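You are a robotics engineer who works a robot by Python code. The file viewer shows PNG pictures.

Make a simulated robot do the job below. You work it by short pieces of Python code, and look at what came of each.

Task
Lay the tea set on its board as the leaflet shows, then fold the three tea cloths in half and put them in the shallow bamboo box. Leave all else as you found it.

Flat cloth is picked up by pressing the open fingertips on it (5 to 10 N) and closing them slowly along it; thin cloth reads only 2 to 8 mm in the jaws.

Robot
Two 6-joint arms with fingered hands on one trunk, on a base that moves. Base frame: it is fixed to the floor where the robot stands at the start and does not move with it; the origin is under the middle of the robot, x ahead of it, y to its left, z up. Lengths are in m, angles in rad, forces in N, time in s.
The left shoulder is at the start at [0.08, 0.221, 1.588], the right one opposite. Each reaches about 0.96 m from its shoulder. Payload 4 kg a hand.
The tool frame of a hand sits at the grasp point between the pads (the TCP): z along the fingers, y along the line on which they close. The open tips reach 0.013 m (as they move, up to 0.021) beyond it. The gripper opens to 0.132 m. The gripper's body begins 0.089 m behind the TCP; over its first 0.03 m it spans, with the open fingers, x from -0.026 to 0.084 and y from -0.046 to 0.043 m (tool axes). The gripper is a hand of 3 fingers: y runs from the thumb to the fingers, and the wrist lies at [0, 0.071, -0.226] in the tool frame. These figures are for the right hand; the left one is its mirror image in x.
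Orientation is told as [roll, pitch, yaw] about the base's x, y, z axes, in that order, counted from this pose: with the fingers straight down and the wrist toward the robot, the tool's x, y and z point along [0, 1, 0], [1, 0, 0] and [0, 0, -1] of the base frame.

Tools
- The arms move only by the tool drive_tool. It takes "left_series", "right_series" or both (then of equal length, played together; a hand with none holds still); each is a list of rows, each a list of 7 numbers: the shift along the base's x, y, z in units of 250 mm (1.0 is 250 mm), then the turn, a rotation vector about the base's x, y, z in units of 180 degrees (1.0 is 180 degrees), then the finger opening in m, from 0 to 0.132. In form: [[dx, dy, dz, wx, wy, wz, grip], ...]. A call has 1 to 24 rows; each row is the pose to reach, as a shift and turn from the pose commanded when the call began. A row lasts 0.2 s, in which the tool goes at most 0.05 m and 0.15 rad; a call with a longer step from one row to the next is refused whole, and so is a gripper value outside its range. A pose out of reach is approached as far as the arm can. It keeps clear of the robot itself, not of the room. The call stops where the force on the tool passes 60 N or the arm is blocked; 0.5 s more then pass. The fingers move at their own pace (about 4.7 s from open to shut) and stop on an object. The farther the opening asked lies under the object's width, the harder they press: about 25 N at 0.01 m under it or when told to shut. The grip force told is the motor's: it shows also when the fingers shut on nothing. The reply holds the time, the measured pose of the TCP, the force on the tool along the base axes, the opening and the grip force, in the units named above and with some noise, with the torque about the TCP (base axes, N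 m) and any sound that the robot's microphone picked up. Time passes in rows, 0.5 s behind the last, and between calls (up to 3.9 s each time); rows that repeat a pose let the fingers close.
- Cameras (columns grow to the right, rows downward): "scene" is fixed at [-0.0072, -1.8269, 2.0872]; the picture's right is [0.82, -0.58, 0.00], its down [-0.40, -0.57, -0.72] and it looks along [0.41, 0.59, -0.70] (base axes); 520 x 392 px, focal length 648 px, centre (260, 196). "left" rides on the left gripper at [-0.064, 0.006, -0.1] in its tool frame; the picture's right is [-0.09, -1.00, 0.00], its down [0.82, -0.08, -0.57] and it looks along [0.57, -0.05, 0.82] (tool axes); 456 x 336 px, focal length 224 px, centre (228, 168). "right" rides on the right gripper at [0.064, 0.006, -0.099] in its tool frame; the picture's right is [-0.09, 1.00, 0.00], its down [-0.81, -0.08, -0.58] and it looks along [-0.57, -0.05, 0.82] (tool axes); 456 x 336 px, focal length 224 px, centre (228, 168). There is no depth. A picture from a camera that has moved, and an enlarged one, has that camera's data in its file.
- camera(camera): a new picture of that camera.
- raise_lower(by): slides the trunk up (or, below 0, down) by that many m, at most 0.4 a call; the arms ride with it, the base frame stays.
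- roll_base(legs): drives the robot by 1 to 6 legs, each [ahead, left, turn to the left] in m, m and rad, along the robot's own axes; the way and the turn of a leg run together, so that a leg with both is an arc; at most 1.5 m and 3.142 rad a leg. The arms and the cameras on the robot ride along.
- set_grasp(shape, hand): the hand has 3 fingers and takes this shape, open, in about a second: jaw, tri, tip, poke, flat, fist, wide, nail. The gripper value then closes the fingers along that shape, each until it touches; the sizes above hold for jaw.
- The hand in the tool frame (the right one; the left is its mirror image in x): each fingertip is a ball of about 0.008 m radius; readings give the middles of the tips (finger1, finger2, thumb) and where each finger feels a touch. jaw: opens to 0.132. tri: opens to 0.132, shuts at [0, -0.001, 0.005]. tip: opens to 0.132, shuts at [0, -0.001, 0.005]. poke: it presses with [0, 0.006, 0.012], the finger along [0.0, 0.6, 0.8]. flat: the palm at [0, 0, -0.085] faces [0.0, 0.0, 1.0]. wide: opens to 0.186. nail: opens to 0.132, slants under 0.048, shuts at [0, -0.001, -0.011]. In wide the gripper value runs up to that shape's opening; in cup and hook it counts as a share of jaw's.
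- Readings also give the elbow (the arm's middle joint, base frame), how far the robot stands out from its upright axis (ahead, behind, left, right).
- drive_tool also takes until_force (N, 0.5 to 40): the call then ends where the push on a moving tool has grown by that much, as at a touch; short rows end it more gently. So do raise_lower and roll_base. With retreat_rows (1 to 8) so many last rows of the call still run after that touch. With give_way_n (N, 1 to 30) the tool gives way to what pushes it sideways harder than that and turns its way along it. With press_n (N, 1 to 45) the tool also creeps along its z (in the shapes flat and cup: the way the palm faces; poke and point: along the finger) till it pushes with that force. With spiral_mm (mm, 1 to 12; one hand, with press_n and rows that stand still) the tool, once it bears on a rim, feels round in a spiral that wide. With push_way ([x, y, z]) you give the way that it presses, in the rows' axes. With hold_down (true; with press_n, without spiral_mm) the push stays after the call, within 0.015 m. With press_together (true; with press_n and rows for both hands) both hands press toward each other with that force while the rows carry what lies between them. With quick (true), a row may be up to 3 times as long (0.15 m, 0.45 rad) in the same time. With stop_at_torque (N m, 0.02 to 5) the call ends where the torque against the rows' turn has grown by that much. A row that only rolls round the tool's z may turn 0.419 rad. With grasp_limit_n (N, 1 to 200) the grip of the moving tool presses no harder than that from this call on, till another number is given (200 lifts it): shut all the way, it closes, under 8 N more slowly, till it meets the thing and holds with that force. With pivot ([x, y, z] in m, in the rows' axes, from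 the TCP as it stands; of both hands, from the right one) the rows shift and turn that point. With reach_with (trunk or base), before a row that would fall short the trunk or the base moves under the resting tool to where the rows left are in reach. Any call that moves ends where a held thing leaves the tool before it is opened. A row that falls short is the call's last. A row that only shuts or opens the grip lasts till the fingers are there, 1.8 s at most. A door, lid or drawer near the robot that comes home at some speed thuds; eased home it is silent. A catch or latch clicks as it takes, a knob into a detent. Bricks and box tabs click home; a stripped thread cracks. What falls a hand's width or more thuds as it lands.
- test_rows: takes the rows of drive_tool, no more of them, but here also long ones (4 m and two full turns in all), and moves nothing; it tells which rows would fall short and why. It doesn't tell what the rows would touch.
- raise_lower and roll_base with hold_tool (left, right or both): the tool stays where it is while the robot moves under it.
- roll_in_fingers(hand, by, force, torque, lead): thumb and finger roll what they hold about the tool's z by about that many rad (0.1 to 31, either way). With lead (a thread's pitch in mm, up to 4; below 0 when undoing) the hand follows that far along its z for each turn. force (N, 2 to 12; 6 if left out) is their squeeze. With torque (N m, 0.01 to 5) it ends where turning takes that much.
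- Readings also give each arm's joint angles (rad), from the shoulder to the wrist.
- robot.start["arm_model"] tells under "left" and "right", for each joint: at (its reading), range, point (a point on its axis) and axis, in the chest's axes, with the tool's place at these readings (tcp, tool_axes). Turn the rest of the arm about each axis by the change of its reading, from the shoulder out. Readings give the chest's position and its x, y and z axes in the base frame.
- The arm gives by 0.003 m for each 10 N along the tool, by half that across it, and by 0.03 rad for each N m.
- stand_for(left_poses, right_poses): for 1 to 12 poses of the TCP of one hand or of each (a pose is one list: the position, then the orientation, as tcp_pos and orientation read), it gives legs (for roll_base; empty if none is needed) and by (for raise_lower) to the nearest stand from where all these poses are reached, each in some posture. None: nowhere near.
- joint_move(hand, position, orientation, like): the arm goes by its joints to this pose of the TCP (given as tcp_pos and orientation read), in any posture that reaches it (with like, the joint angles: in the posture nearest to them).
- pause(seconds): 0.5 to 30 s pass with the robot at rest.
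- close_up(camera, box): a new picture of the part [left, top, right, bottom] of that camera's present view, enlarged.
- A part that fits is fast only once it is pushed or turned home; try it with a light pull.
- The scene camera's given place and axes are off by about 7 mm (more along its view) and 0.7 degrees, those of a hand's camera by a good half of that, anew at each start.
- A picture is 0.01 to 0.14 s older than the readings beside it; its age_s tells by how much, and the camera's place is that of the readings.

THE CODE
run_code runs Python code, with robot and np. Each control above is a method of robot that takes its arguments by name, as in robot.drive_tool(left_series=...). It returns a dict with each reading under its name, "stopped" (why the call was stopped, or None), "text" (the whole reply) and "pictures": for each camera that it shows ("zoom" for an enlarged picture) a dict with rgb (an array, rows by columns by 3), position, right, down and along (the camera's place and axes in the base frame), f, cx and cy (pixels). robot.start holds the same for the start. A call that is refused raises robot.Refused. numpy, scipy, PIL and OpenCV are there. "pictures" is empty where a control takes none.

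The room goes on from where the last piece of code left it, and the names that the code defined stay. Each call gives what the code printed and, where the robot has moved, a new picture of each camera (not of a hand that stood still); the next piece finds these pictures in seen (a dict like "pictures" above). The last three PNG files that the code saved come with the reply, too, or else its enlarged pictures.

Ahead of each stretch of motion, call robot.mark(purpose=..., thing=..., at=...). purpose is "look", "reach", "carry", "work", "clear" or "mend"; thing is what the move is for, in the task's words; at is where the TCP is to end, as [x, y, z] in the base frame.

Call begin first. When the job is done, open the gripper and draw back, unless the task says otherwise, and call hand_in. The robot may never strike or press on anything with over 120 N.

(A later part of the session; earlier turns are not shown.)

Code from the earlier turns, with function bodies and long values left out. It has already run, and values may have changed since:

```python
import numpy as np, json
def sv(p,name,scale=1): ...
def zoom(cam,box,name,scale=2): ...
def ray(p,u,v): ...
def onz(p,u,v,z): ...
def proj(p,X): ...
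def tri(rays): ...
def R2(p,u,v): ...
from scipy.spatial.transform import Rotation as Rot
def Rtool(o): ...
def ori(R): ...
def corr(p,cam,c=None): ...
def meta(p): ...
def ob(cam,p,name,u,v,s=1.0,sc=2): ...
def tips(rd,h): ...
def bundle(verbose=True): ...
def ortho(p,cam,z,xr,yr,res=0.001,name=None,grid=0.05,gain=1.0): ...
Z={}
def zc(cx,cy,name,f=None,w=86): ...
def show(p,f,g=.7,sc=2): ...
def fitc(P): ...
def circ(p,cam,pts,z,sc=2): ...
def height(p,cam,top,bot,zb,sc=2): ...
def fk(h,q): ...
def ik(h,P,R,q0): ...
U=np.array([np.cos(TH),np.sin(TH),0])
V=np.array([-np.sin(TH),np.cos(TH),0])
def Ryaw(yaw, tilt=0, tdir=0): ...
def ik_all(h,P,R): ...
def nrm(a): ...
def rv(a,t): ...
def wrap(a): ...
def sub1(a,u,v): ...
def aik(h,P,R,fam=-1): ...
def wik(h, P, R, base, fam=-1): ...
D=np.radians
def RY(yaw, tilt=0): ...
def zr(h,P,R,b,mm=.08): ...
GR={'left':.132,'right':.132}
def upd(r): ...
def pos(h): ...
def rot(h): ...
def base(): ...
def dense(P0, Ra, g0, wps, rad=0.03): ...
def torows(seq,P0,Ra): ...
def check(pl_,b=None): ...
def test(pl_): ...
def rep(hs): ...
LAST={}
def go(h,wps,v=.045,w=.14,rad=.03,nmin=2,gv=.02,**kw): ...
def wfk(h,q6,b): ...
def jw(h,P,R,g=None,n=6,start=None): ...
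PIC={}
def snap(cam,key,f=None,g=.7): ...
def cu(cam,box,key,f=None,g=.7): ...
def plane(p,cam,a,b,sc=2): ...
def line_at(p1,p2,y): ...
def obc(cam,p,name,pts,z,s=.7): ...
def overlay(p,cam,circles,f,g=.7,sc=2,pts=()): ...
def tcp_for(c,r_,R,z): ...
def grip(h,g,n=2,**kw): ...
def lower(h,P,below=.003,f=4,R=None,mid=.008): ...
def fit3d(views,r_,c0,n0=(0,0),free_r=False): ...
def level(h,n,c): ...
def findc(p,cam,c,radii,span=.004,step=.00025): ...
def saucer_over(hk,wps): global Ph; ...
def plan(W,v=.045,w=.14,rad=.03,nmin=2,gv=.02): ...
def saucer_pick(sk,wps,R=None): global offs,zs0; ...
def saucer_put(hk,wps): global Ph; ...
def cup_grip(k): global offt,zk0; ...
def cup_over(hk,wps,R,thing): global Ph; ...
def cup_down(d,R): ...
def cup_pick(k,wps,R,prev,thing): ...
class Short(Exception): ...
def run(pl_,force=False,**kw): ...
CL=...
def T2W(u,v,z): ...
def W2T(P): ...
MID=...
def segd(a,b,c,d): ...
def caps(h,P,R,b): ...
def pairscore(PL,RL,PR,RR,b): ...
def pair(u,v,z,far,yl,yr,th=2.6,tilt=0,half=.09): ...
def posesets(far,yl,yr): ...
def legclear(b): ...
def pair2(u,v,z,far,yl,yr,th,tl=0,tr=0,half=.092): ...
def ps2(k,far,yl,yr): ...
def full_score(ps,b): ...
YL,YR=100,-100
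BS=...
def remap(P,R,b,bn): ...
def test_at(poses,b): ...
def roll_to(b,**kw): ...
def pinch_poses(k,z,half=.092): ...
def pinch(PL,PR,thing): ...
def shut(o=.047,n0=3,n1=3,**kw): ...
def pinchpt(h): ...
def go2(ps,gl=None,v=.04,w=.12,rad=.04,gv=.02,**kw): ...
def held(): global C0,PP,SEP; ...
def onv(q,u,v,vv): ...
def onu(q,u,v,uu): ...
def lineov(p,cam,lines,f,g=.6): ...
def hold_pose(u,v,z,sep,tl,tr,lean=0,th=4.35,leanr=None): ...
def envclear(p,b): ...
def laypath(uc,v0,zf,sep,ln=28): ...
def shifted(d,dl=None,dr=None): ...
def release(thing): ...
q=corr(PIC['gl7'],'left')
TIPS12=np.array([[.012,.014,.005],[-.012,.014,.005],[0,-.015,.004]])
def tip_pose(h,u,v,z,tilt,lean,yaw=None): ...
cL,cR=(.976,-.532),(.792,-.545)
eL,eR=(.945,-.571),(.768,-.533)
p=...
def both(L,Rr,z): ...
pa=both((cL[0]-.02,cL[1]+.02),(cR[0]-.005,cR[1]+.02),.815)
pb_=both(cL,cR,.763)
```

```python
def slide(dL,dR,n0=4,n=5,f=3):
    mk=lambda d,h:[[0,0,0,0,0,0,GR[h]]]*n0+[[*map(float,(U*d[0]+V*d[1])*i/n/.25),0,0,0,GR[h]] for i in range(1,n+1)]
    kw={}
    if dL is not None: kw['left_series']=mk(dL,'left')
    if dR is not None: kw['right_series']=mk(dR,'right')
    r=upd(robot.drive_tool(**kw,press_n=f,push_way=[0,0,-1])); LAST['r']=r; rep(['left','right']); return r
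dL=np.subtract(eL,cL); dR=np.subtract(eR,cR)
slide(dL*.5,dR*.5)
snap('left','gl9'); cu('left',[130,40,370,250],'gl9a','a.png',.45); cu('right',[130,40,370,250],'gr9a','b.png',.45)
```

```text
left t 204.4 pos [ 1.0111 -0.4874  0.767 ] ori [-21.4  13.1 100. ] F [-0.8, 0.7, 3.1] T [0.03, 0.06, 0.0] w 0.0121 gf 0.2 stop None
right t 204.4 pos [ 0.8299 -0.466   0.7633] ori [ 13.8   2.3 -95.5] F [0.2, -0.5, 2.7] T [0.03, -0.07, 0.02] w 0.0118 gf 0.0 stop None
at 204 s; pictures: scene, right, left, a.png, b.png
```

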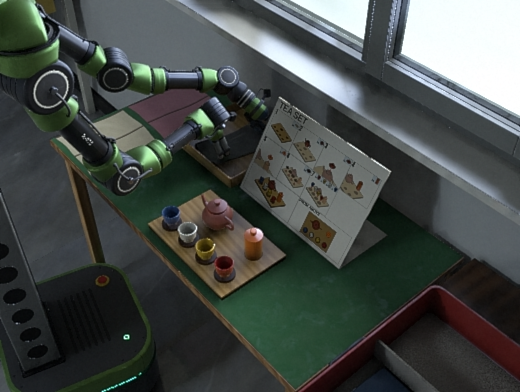

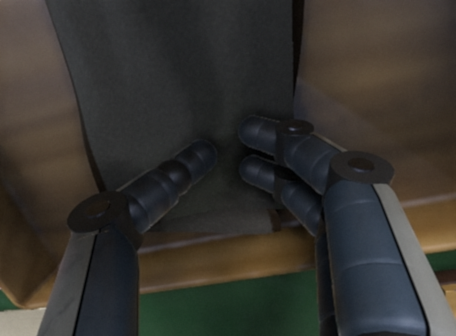

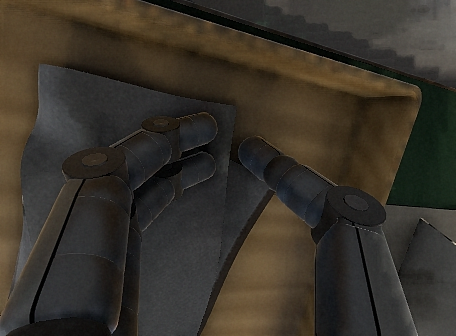

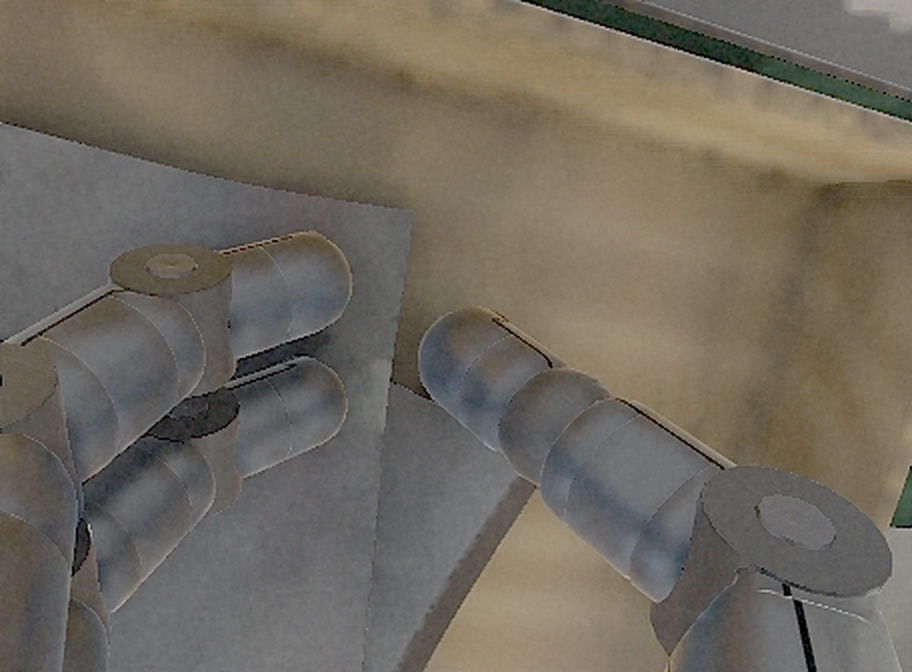

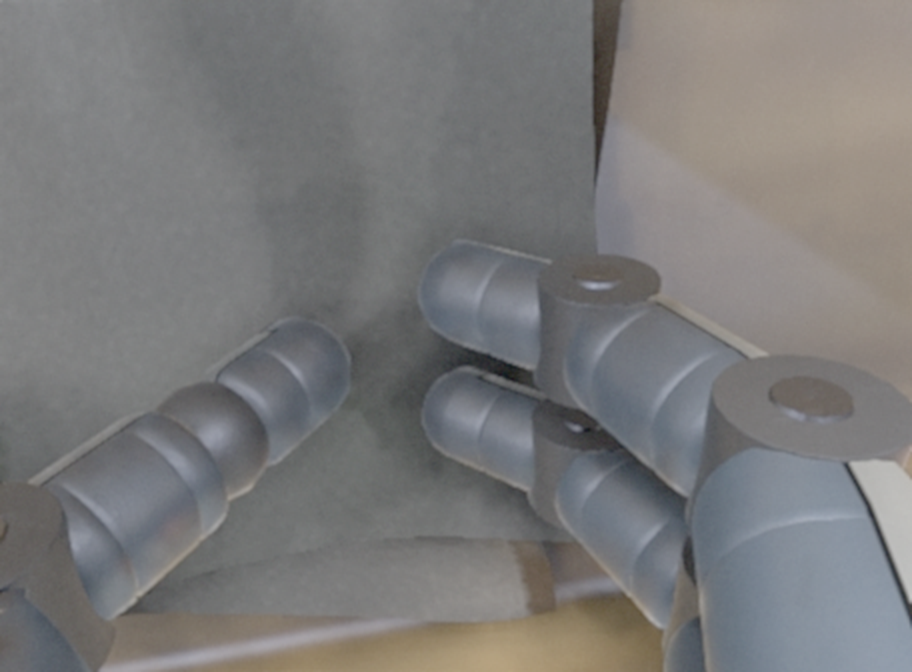

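```python
slide((.017,.0),(.017,-.004),n0=1,n=4)
def thumb_pose(u,v,z,tilt=-12,lean=22,op=.04):
    R=Rot.from_rotvec(-V*D(lean)).as_matrix()@Rot.from_rotvec(-U*D(tilt)).as_matrix()@RY(YL+4.35)
    T=np.array([[.012,op/2+.008,.005],[-.012,op/2+.008,.005],[0,-op/2-.009,.004]])@R.T
    return T2W(u,v,z)-T[2],R,T-T[2]
PL,RL,T=thumb_pose(.985,-.545,.79); print(T)
PRu=pos('right')+[0,0,.05]-U*.03
print(envclear((PL,RL,PRu,rot('right')),base()))
run(plan({'left':[(pos('left')+[0,0,.018]-U*.004,None,.014),(PL,RL,.04)],'right':[(pos('right')+[0,0,.018],None,.014),(PRu,None,.014)]},v=.015,w=.1,gv=.0055,rad=.01))
snap('left','gl10'); p=cu('left',[100,30,380,280],'gl10a','a.png',.45); ortho(p,'left',.747,(.82,1.08),(-.62,-.32),.0004,'b.png',.05,2.6); zc(225,150,'g10','c.png',w=140)
```

```text
left t 206.0 pos [ 1.0282 -0.4859  0.7671] ori [-21.3  13.1 100. ] F [-2.2, -0.9, 3.2] T [0.01, -0.11, 0.08] w 0.0118 gf 0.1 stop None
right t 206.0 pos [ 0.8468 -0.468   0.7641] ori [ 13.7   2.3 -95.5] F [-1.3, 0.6, 2.3] T [-0.04, -0.07, -0.02] w 0.0115 gf 0.1 stop None
[[-0.0279  0.0511  0.0014]
 [-0.0067  0.0568  0.011 ]
 [ 0.      0.      0.    ]]
({'left': array([0.535, 0.031, 0.094, 0.061]), 'right': array([0.63 , 0.191, 0.103, 0.067])}, np.float64(0.03))
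left t 208.1 pos [ 1.0122 -0.4425  0.7962] ori [-24.   -7.1 108. ] F [-0.2, -1.2, 0.1] T [0.18, 0.04, 0.08] w 0.0394 gf 0.0 stop None
right t 208.1 pos [ 0.8172 -0.4711  0.8123] ori [ 13.8   2.4 -95.5] F [-0.5, -0.3, 0.0] T [0.07, -0.06, 0.0] w 0.0136 gf 0.2 stop None
at 208 s; pictures: scene, right, left, a.png, b.png, c.png
```

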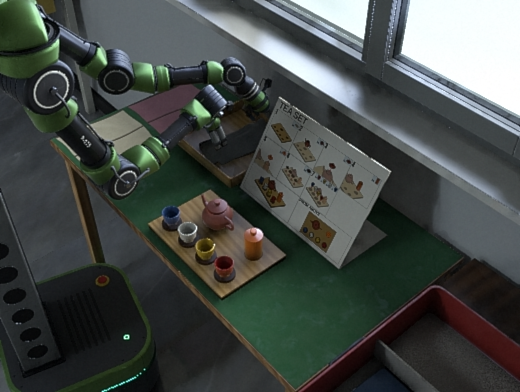

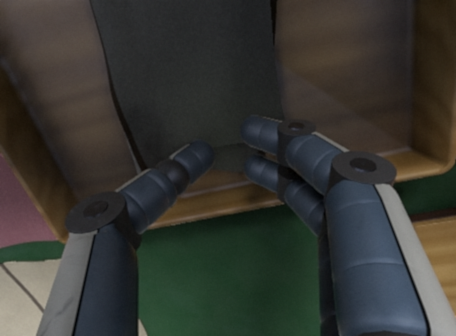

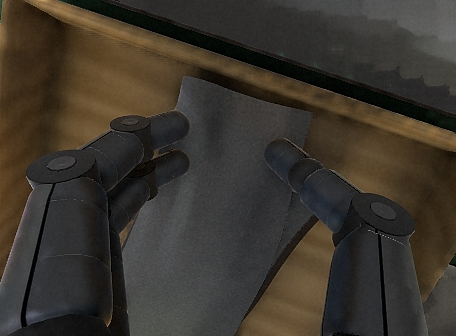

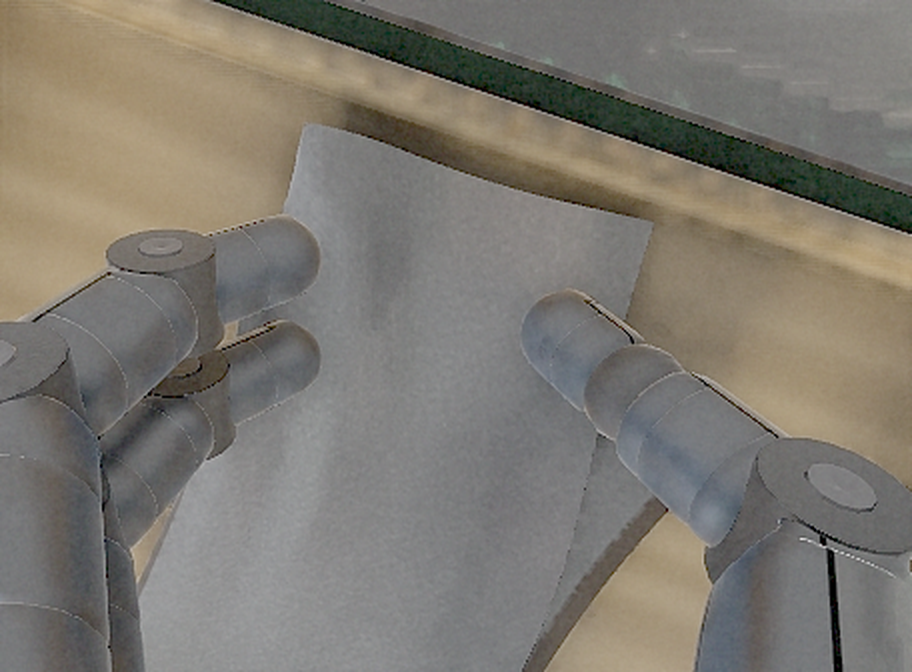

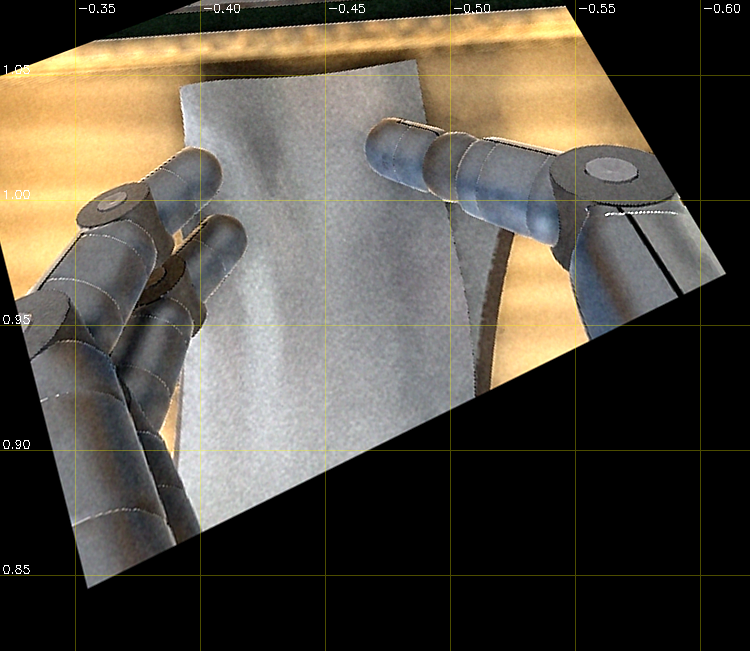

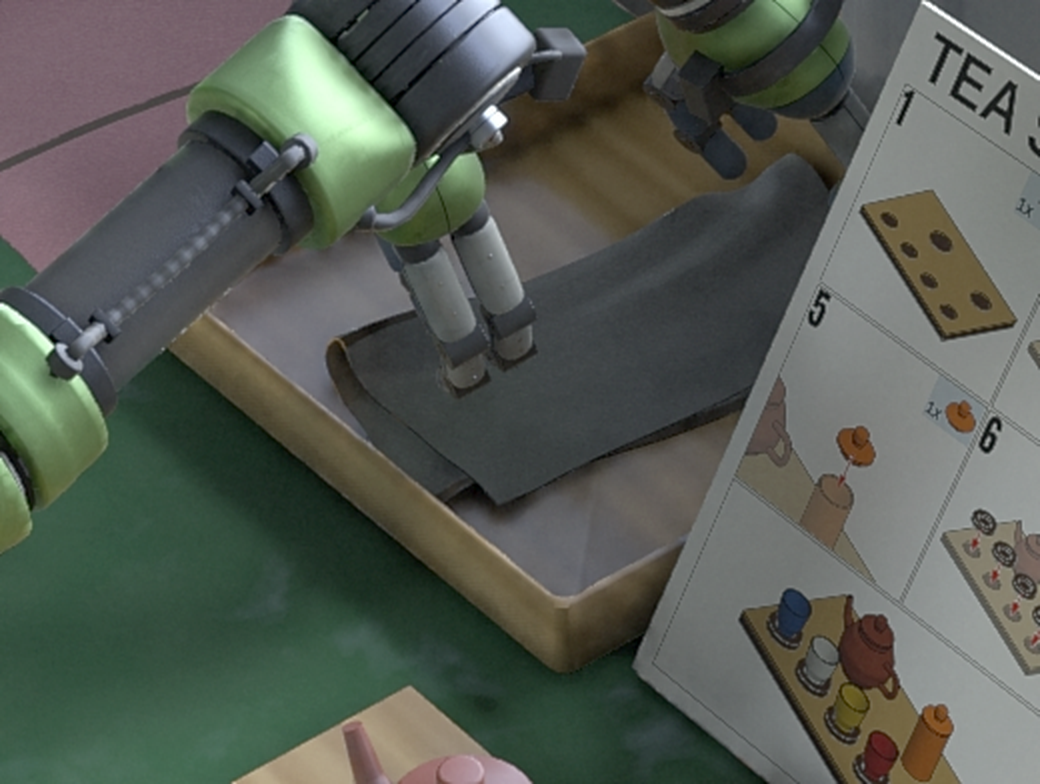

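```python
q=corr(PIC['gl10a'],'left'); print('top corner',W2T(onz(q,654/2,222/2,.747)),'top fold',W2T(onz(q,310/2,124/2,.76)))
PL,RL,T=thumb_pose(1.002,-.553,.759,tilt=-23,lean=22); print(T,envclear((PL,RL,pos('right'),rot('right')),base()))
print(envclear((PL-U*.02-V*.045,RL,pos('right'),rot('right')),base()))
run(plan({'left':[(PL+[0,0,.012],RL,.04),(PL,RL,.04)]},v=.01,w=.08,rad=.008))
slide((-.008,-.025),None,n0=4,n=5,f=2.5)
snap('left','gl11'); p=cu('left',[100,30,380,280],'gl11a','a.png',.45); zc(225,150,'g11','c.png',w=140)
```

```text
top corner [ 1.0167 -0.5648  0.747 ] top fold [ 1.0114 -0.4753  0.76  ]
[[-0.0314  0.0479  0.0106]
 [-0.0105  0.0533  0.021 ]
 [ 0.      0.      0.    ]] ({'left': array([-0.211,  0.034,  0.055,  0.023]), 'right': array([0.635, 0.191, 0.102, 0.065])}, np.float64(0.015))
({'left': array([-0.274,  0.054,  0.013,  0.021]), 'right': array([0.635, 0.191, 0.102, 0.065])}, np.float64(-0.015))
Traceback (most recent call last):
  File "code98", line 5, in <module>
    run(plan({'left':[(PL+[0,0,.012],RL,.04),(PL,RL,.04)]},v=.01,w=.08,rad=.008))
    ~~~^^^^^^^^^^^^^^^^^^^^^^^^^^^^^^^^^^^^^^^^^^^^^^^^^^^^^^^^^^^^^^^^^^^^^^^^^^
  File "code65", line 8, in run
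    if 'fall short' in t: raise Short(t)
                          ^^^^^^^^^^^^^^
Short: left hand would fall short: row 4, 5 (row 4: the arm is stretched; short by 0.011 m and 0.017 rad; the last pose is in reach with the trunk moved by -0.05 m; with reach_with the robot looks for a place from which the rows are in reach)
left fingertips at the last pose, as now bent (base frame): [[1.031, -0.422, 0.78], [1.01, -0.427, 0.77], [1.042, -0.475, 0.759]]
at 208 s; pictures: scene
```

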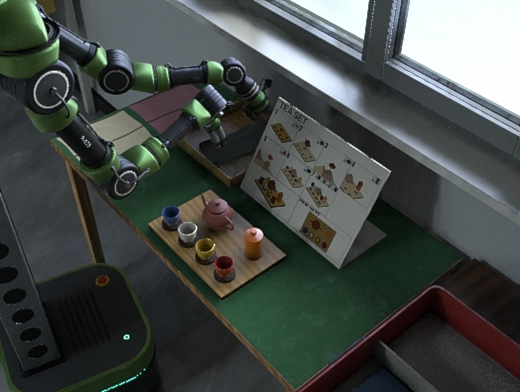

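```python
def thumb_pose(u,v,z,tilt=-12,lean=22,op=.04,yaw=104):
    R=Rot.from_rotvec(-V*D(lean)).as_matrix()@Rot.from_rotvec(-U*D(tilt)).as_matrix()@RY(yaw)
    T=np.array([[.012,op/2+.008,.005],[-.012,op/2+.008,.005],[0,-op/2-.009,.004]])@R.T
    return T2W(u,v,z)-T[2],R,T-T[2]
res=[];b=base()
for yaw in [75,85,95,105]:
  for lean in [25,32,40,47]:
    for tilt in [-20,-12,-5,3,10]:
      for op in [.03,.05,.08]:
        P,R,T=thumb_pose(1.002,-.553,.755,tilt,lean,op,yaw)
        if T[:2,2].min()<.006: continue
        fu=[1.002+t@U for t in T[:2] if t[2]<.036]
        if fu and max(fu)>1.006: continue
        e1=envclear((P,R,pos('right'),rot('right')),b); e2=envclear((P-U*.02-V*.045,R,pos('right'),rot('right')),b)
        m=np.minimum(e1[0]['left'],e2[0]['left']); res.append((min(m[0]/.1,m[1]/.02,m[2]/.02,m[3]/.01,(min(e1[1],e2[1])+.02)/.02),yaw,lean,tilt,op,m,e1[1],e2[1],T[:2,2].min()))
res.sort(key=lambda x:-x[0])
for x in res[:6]: print(x)
```

```text
(np.float64(1.0999999999999999), 95, 25, -12, 0.08, array([0.23 , 0.035, 0.069, 0.031]), np.float64(0.035), np.float64(0.002), np.float64(0.011828427081072155))
(np.float64(0.45000000000000007), 85, 32, -20, 0.08, array([0.096, 0.044, 0.043, 0.033]), np.float64(0.011), np.float64(-0.011), np.float64(0.029606088306488865))
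(np.float64(-0.050000000000000044), 105, 25, -20, 0.08, array([0.19 , 0.047, 0.042, 0.031]), np.float64(0.001), np.float64(-0.021), np.float64(0.01545048957662899))
(np.float64(-0.09999999999999991), 75, 40, -12, 0.08, array([0.357, 0.056, 0.061, 0.038]), np.float64(0.012), np.float64(-0.022), np.float64(0.027841735865115))
(np.float64(-0.29999999999999993), 75, 40, -20, 0.08, array([0.195, 0.055, 0.038, 0.037]), np.float64(-0.005), np.float64(-0.026), np.float64(0.03768186344672683))
(np.float64(-0.29999999999999993), 95, 32, -12, 0.08, array([0.4  , 0.052, 0.065, 0.035]), np.float64(0.011), np.float64(-0.026), np.float64(0.009306585861035188))
at 208 s; pictures: none, as the robot has not moved
```

```python
PL,RL,T=thumb_pose(1.002,-.553,.759,-15,26,.08,95); PRu=pos('right')-U*.025-V*.01; print(T,envclear((PL-U*.02-V*.045,RL,PRu,rot('right')),base()))
run(plan({'left':[(PL+[0,0,.022],RL,.08),(PL,RL,.08)],'right':[(PRu,None,.014),(PRu,None,.014)]},v=.01,w=.08,gv=.0058,rad=.008))
slide((-.008,-.025),None,n0=4,n=5,f=2.5)
snap('left','gl11'); p=cu('left',[100,30,420,280],'gl11a','a.png',.45); zc(225,150,'g11','c.png',w=140)
```

```text
[[-0.0294  0.0919  0.0159]
 [-0.0079  0.0937  0.0265]
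 [ 0.      0.      0.    ]] ({'left': array([0.245, 0.056, 0.059, 0.046]), 'right': array([0.606, 0.216, 0.104, 0.063])}, np.float64(0.018))
left t 210.9 pos [ 1.0306 -0.4297  0.7739] ori [-26.9 -13.5 101.8] F [-0.8, -1.0, 1.0] T [0.11, 0.01, 0.08] w 0.0803 gf 0.1 stop None
right t 210.9 pos [ 0.7933 -0.483   0.8126] ori [ 13.8   2.4 -95.5] F [-0.4, -0.1, 0.1] T [0.04, -0.06, -0.01] w 0.0136 gf 0.1 stop None
left t 213.2 pos [ 1.0249 -0.4553  0.7714] ori [-27.  -13.4 101.8] F [-1.1, 0.4, 2.7] T [-0.03, -0.03, 0.04] w 0.0794 gf 0.1 stop None
right t 213.2 pos [ 0.7933 -0.4831  0.8126] ori [ 13.8   2.4 -95.5] F [-0.3, 0.1, 0.1] T [0.02, -0.03, -0.02] w 0.0136 gf 0.0 stop None
at 213 s; pictures: scene, right, left, a.png, c.png
```

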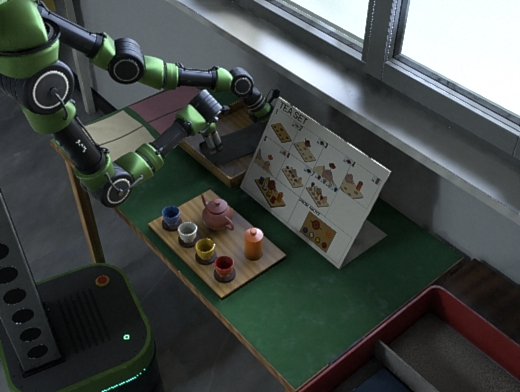

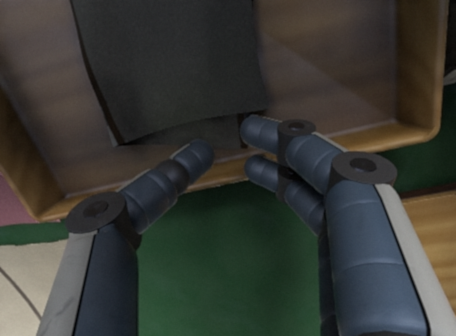

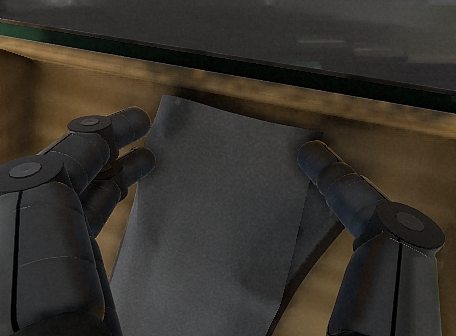

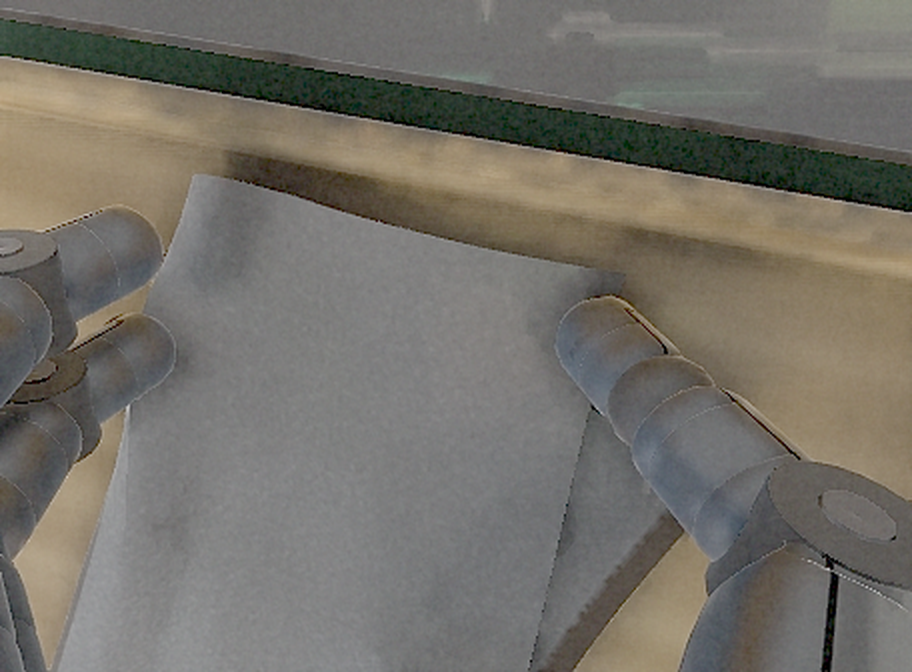

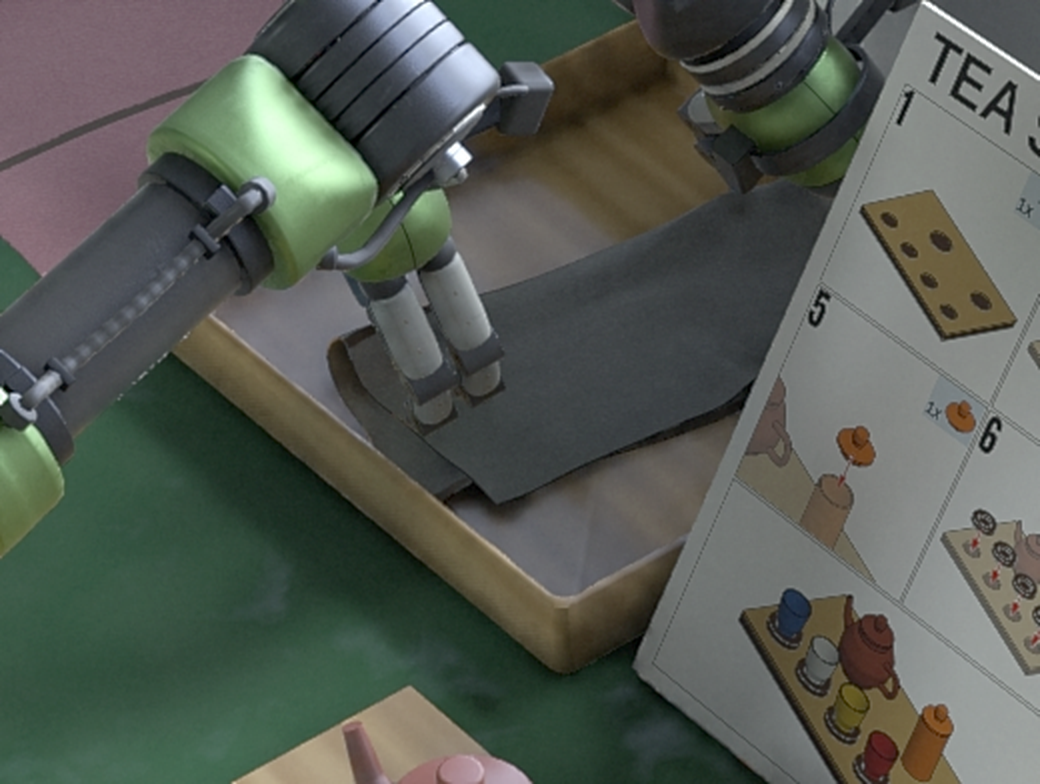

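```python
q=corr(PIC['gl11a'],'left'); print('top corner',W2T(onz(q,624/2,274/2,.747)),'fold',W2T(onz(q,195/2,176/2,.758)))
for uv in [(590,408),(530,668)]: print('top edge',W2T(onz(q,uv[0]/2,uv[1]/2,.748)))
for uv in [(682,535),(560,668)]: print('bottom edge now',W2T(onz(q,uv[0]/2,uv[1]/2,.746)))
q=corr(PIC['gl10a'],'left')
for uv in [(668,510),(545,668)]: print('bottom edge before',W2T(onz(q,uv[0]/2,uv[1]/2,.746)))
for uv in [(598,435),(555,600)]: print('top edge before',W2T(onz(q,uv[0]/2,uv[1]/2,.748)))
ortho(PIC['gl11'],'left',.747,(.78,1.08),(-.62,-.32),.0004,'b.png',.05,2.6)
```

```text
top corner [ 1.0109 -0.5807  0.747 ] fold [ 1.013  -0.4849  0.758 ]
top edge [ 0.9809 -0.581   0.748 ]
top edge [ 0.9162 -0.5837  0.748 ]
bottom edge now [ 0.9572 -0.6079  0.746 ]
bottom edge now [ 0.9172 -0.5908  0.746 ]
bottom edge before [ 0.9438 -0.5992  0.746 ]
bottom edge before [ 0.8831 -0.5848  0.746 ]
top edge before [ 0.9585 -0.572   0.748 ]
top edge before [ 0.9069 -0.5788  0.748 ]
at 213 s; pictures: b.png
```

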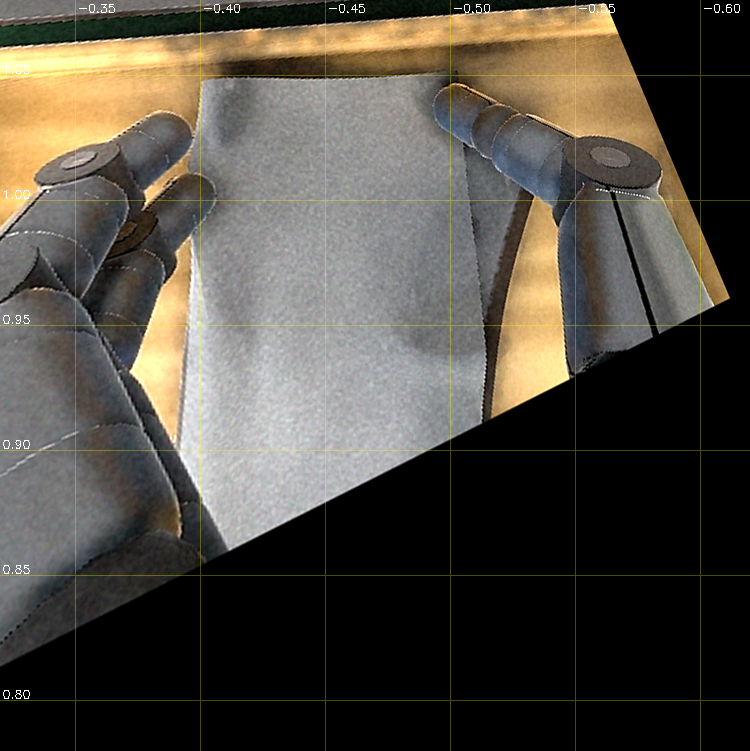

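```python
P=pos('left')
run(plan({'left':[(P+[0,0,.009],None,.08),(P+V*.017+U*.003+[0,0,.009],None,.08),(P+V*.017+U*.003+[0,0,.002],None,.08)]},v=.01,rad=.006))
slide((-.02,-.04),None,n0=4,n=9,f=4)
snap('left','gl12'); p=cu('left',[100,30,420,280],'gl12a','a.png',.45); ortho(PIC['gl12'],'left',.747,(.78,1.08),(-.62,-.32),.0004,'b.png',.05,2.6); zc(225,150,'g12','c.png',w=140)
```

```text
left t 214.6 pos [ 1.0265 -0.4381  0.7729] ori [-26.9 -13.5 101.7] F [-0.7, -1.6, 1.1] T [0.18, 0.02, 0.13] w 0.08 gf 0.0 stop None
left t 217.7 pos [ 1.0108 -0.4789  0.771 ] ori [-27.2 -13.2 101.9] F [0.3, 1.1, 5.3] T [-0.11, 0.03, 0.09] w 0.0794 gf 0.1 stop None
right t 217.7 pos [ 0.7932 -0.4829  0.8127] ori [ 13.8   2.4 -95.5] F [-0.4, -0.1, 0.2] T [0.04, -0.06, 0.0] w 0.0136 gf 0.0 stop None
at 218 s; pictures: scene, left, a.png, b.png, c.png
```

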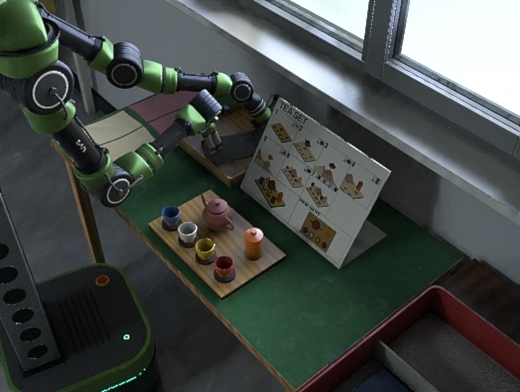

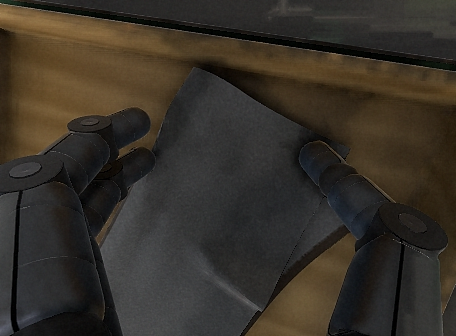

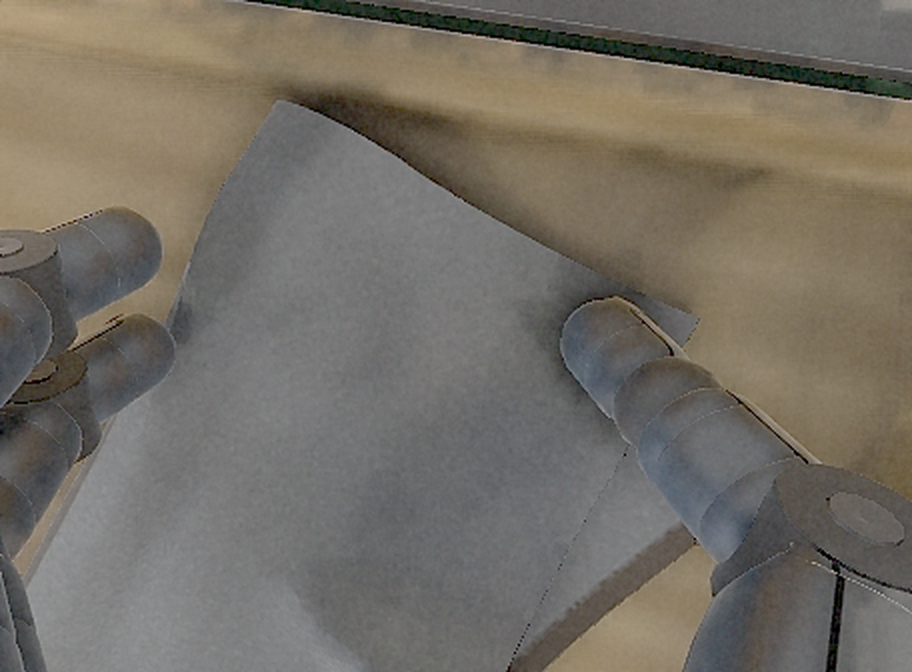

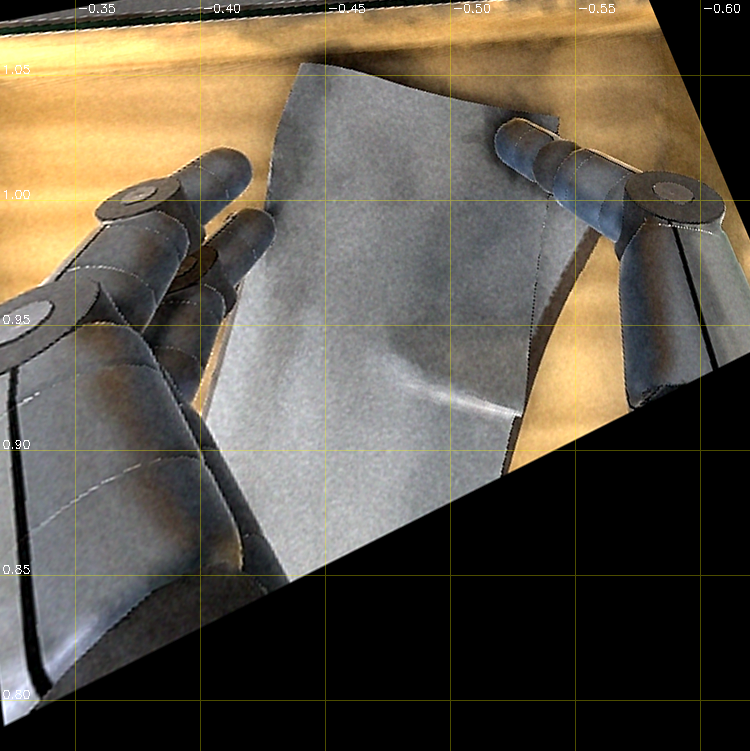

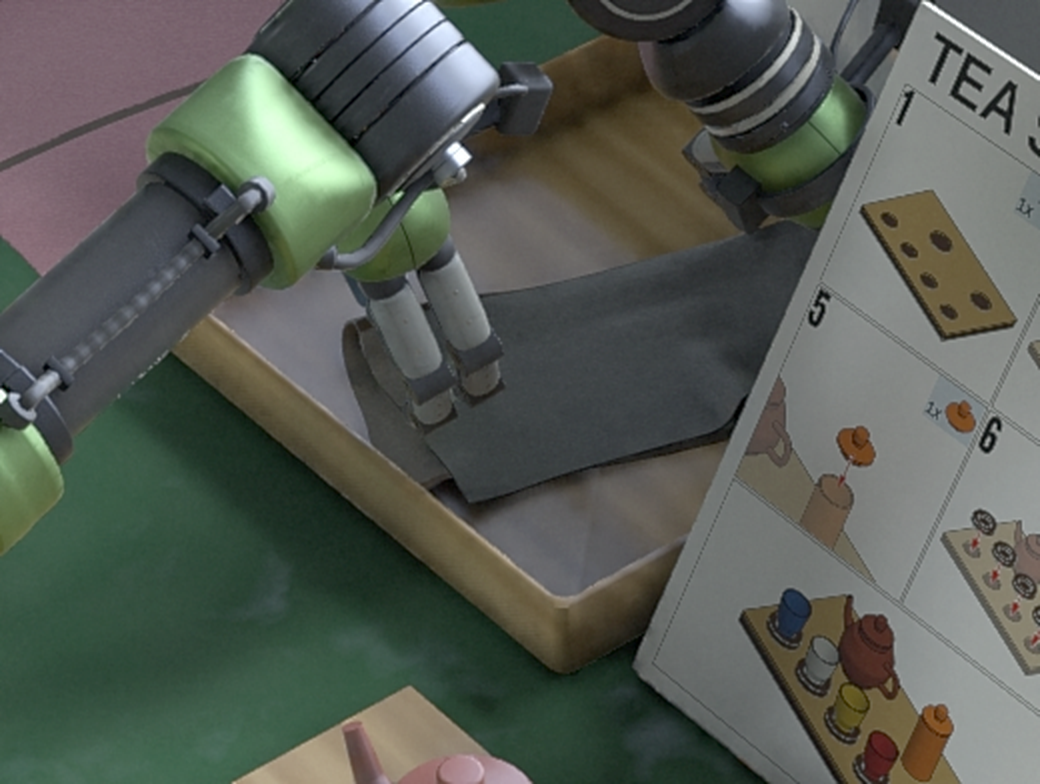

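```python
P=pos('left'); RL=tip_pose('left',0,0,0,10,25)[1]
robot.mark(purpose='clear',thing='grey tea cloth',at=list(T2W(.90,-.47,.86)))
run(plan({'left':[(P+[0,0,.02],None,.08),(T2W(.90,-.47,.86),RL,.07)],'right':[(pos('right')+[0,0,.012],None,.016),(T2W(.715,-.49,.86),tip_pose('right',0,0,0,5,18)[1],.045)]},v=[.012,.03],w=.1,gv=.0058,rad=.012))
snap('left','gl13'); p=cu('left',[100,0,420,280],'gl13a','a.png',.45); ortho(PIC['gl13'],'left',.747,(.72,1.08),(-.62,-.30),.0005,'b.png',.05,2.6); zc(225,150,'g13','c.png',w=140)
```

```text
left t 219.8 pos [ 0.9311 -0.4008  0.8586] ori [-23.2  13.2  99.2] F [-0.4, -0.7, -0.4] T [0.04, -0.06, 0.05] w 0.071 gf 0.0 stop None
right t 219.8 pos [ 0.751  -0.4344  0.8601] ori [ 18.7  -1.5 -96.7] F [-0.4, 0.3, 0.2] T [-0.02, -0.02, -0.02] w 0.0437 gf 0.0 stop None
at 220 s; pictures: scene, right, left, a.png, b.png, c.png
```

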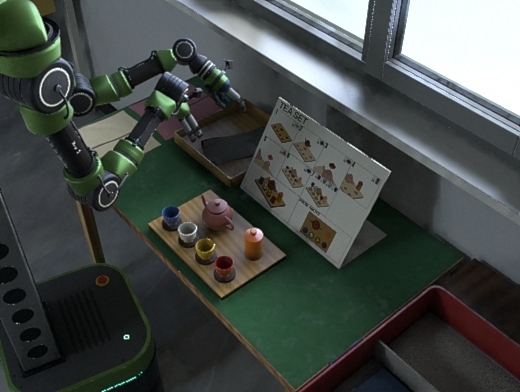

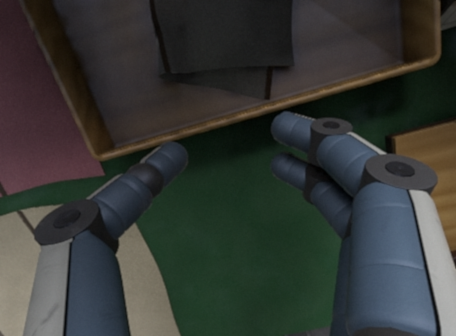

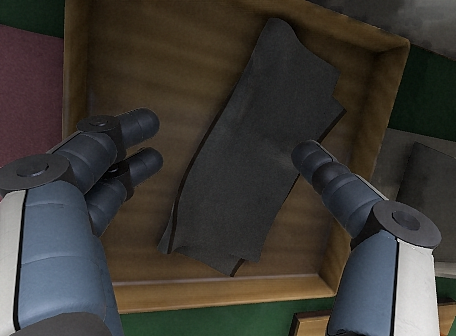

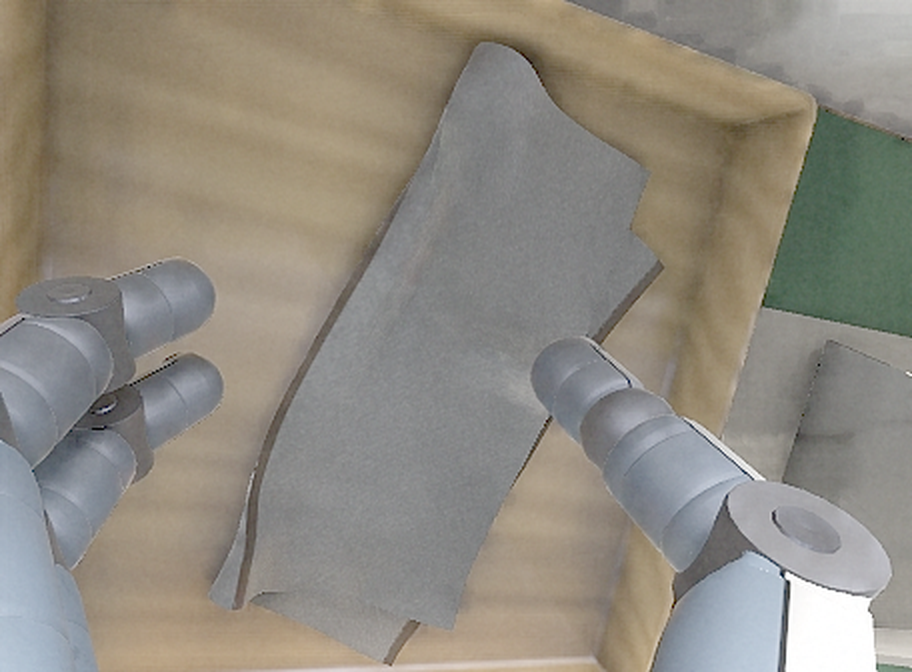

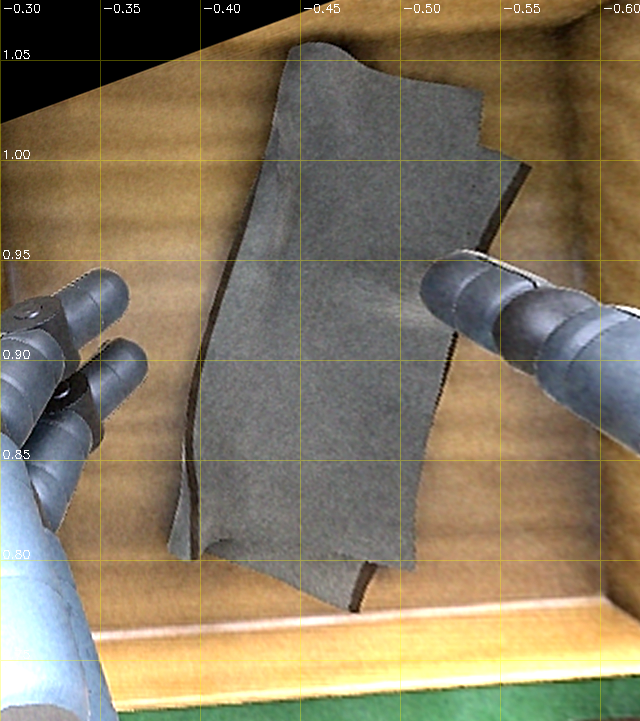

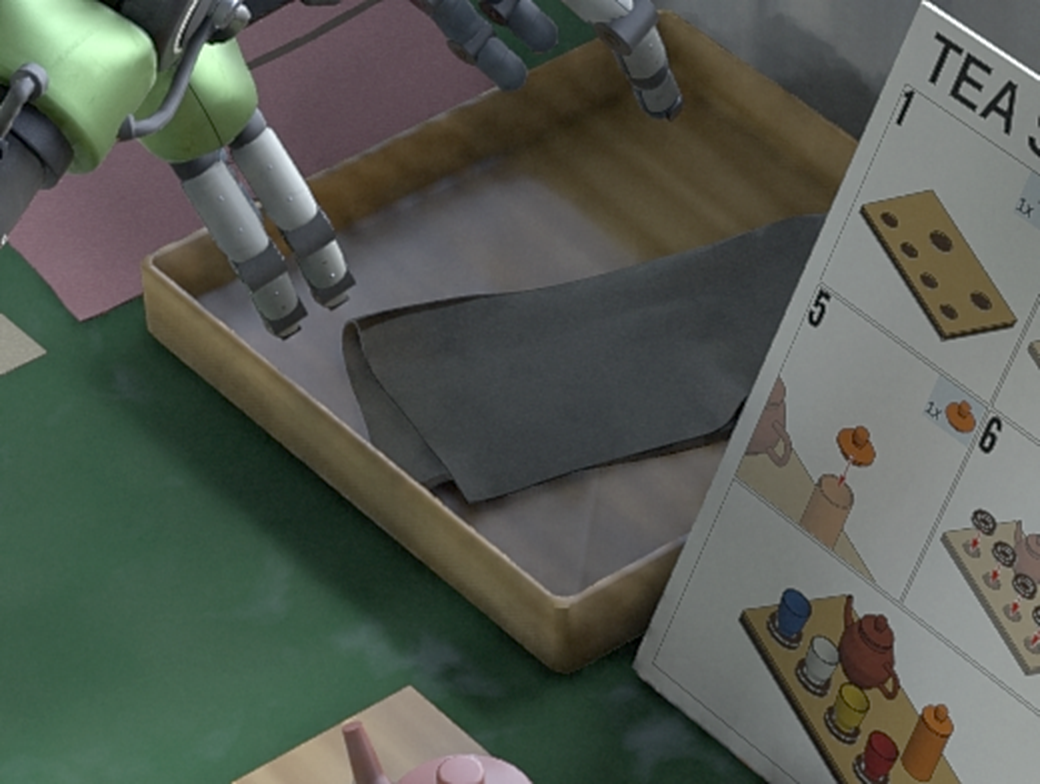

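```python
q=corr(PIC['gl13a'],'left')
for n,uv in [('topF',(647,168)),('botF',(664,265)),('crossF',(632,230)),('botedge',(598,342)),('topN',(455,629)),('botN',(389,664)),('crossN',(419,623)),('cross2',(490,520))]: print(n,W2T(onz(q,uv[0]/2,uv[1]/2,.746)))
q=corr(seen['right'],'right')
for n,uv in [('topN',(294,66)),('botN',(271,100)),('crossN',(272,67))]: print('right cam',n,W2T(onz(q,*uv,.746)))
res=[]
for ll in [14,18,22]:
  for tl in [-8,-12,-15]:
    for yl in [85,95]:
      for lr in [18,24,30]:
        for tr in [-4,-10]:
          for yr in [-85,-96,-108]:
            P,R,T=thumb_pose(.945,-.626,.755,tl,ll,.08,yl)
            if T[:2,2].min()<.008: continue
            Pr,Rr=tip_pose('right',.766,-.558,.755,tr,lr,yr); w=TIPS12@Rr.T
            if w[2,2]-w[:,2].min()<.005: continue
            e1=envclear((P,R,Pr,Rr),base()); e2=envclear((P+U*.032+V*.012,R,Pr,Rr),base())
            m=np.minimum.reduce([e1[0]['left'],e2[0]['left'],e1[0]['right']]); res.append((round(min(m[0]/.1,m[1]/.02,m[2]/.02,m[3]/.01,(min(e1[1],e2[1])+.01)/.02),2),ll,tl,yl,lr,tr,yr,m,e1[1]))
res.sort(key=lambda x:-x[0])
for x in res[:5]: print(x)
```

```text
topF [ 0.9921 -0.6167  0.746 ]
botF [ 0.952  -0.6396  0.746 ]
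crossF [ 0.9643 -0.6167  0.746 ]
botedge [ 0.9105 -0.6128  0.746 ]
topN [ 0.7541 -0.5681  0.746 ]
botN [ 0.735  -0.5351  0.746 ]
crossN [ 0.7581 -0.5472  0.746 ]
cross2 [ 0.8154 -0.5748  0.746 ]
right cam topN [ 0.7563 -0.5656  0.746 ]
right cam botN [ 0.7326 -0.5381  0.746 ]
right cam crossN [ 0.7612 -0.5457  0.746 ]
(np.float64(-0.99), 22, -12, 95, 18, -4, -85, array([-0.099,  0.053,  0.032,  0.019]), np.float64(0.02))
(np.float64(-0.99), 22, -12, 95, 18, -4, -96, array([-0.099,  0.053,  0.032,  0.015]), np.float64(0.016))
(np.float64(-0.99), 22, -12, 95, 18, -4, -108, array([-0.099,  0.053,  0.032,  0.012]), np.float64(0.017))
(np.float64(-0.99), 22, -12, 95, 18, -10, -85, array([-0.099,  0.053,  0.032,  0.017]), np.float64(0.017))
(np.float64(-0.99), 22, -12, 95, 18, -10, -96, array([-0.099,  0.053,  0.032,  0.014]), np.float64(0.015))
at 220 s; pictures: none, as the robot has not moved
```

```python
print(BS, CL, MID)
print(base(), pos('left'), pos('right'))
```

```text
{'box': (0.24, -0.41, np.float64(-0.15707963267948966), 1.337), 'grey': (0.03, -0.5, np.float64(-0.15707963267948966), 1.337), 'beige': (0.01, -0.25, np.float64(-0.15707963267948966), 1.337), 'pink': (0.24, -0.41, np.float64(-0.15707963267948966), 1.337)} {'beige': ['beigeNL', 'beigefar', 'beigeFR', 'beigeNR'], 'pink': ['pinknear', 'pinkFL', 'pinkFR', 'pinkNR'], 'grey': ['greyNL', 'greyFL', 'greyFR', 'greycorner']} {'beige': (array([ 0.4557, -0.192 ,  0.7422]), array([ 0.7084, -0.1782,  0.7421])), 'pink': (array([ 0.7293, -0.1717,  0.7422]), array([ 0.9827, -0.1582,  0.7421])), 'grey': (array([ 0.4755, -0.4567,  0.7421]), array([ 0.7282, -0.4417,  0.742 ]))}
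(np.float64(0.23979999999999999), np.float64(-0.4105), np.float64(-0.1547096136163485), np.float64(1.3373)) [ 0.9311 -0.4008  0.8586] [ 0.751  -0.4344  0.8601]
at 220 s; pictures: none, as the robot has not moved
```

```python
zc(215,140,'b0','a.png',w=200)
snap('left','l0','b.png'); snap('right','r0','c.png')
```

```text
at 220 s; pictures: a.png, b.png, c.png
```

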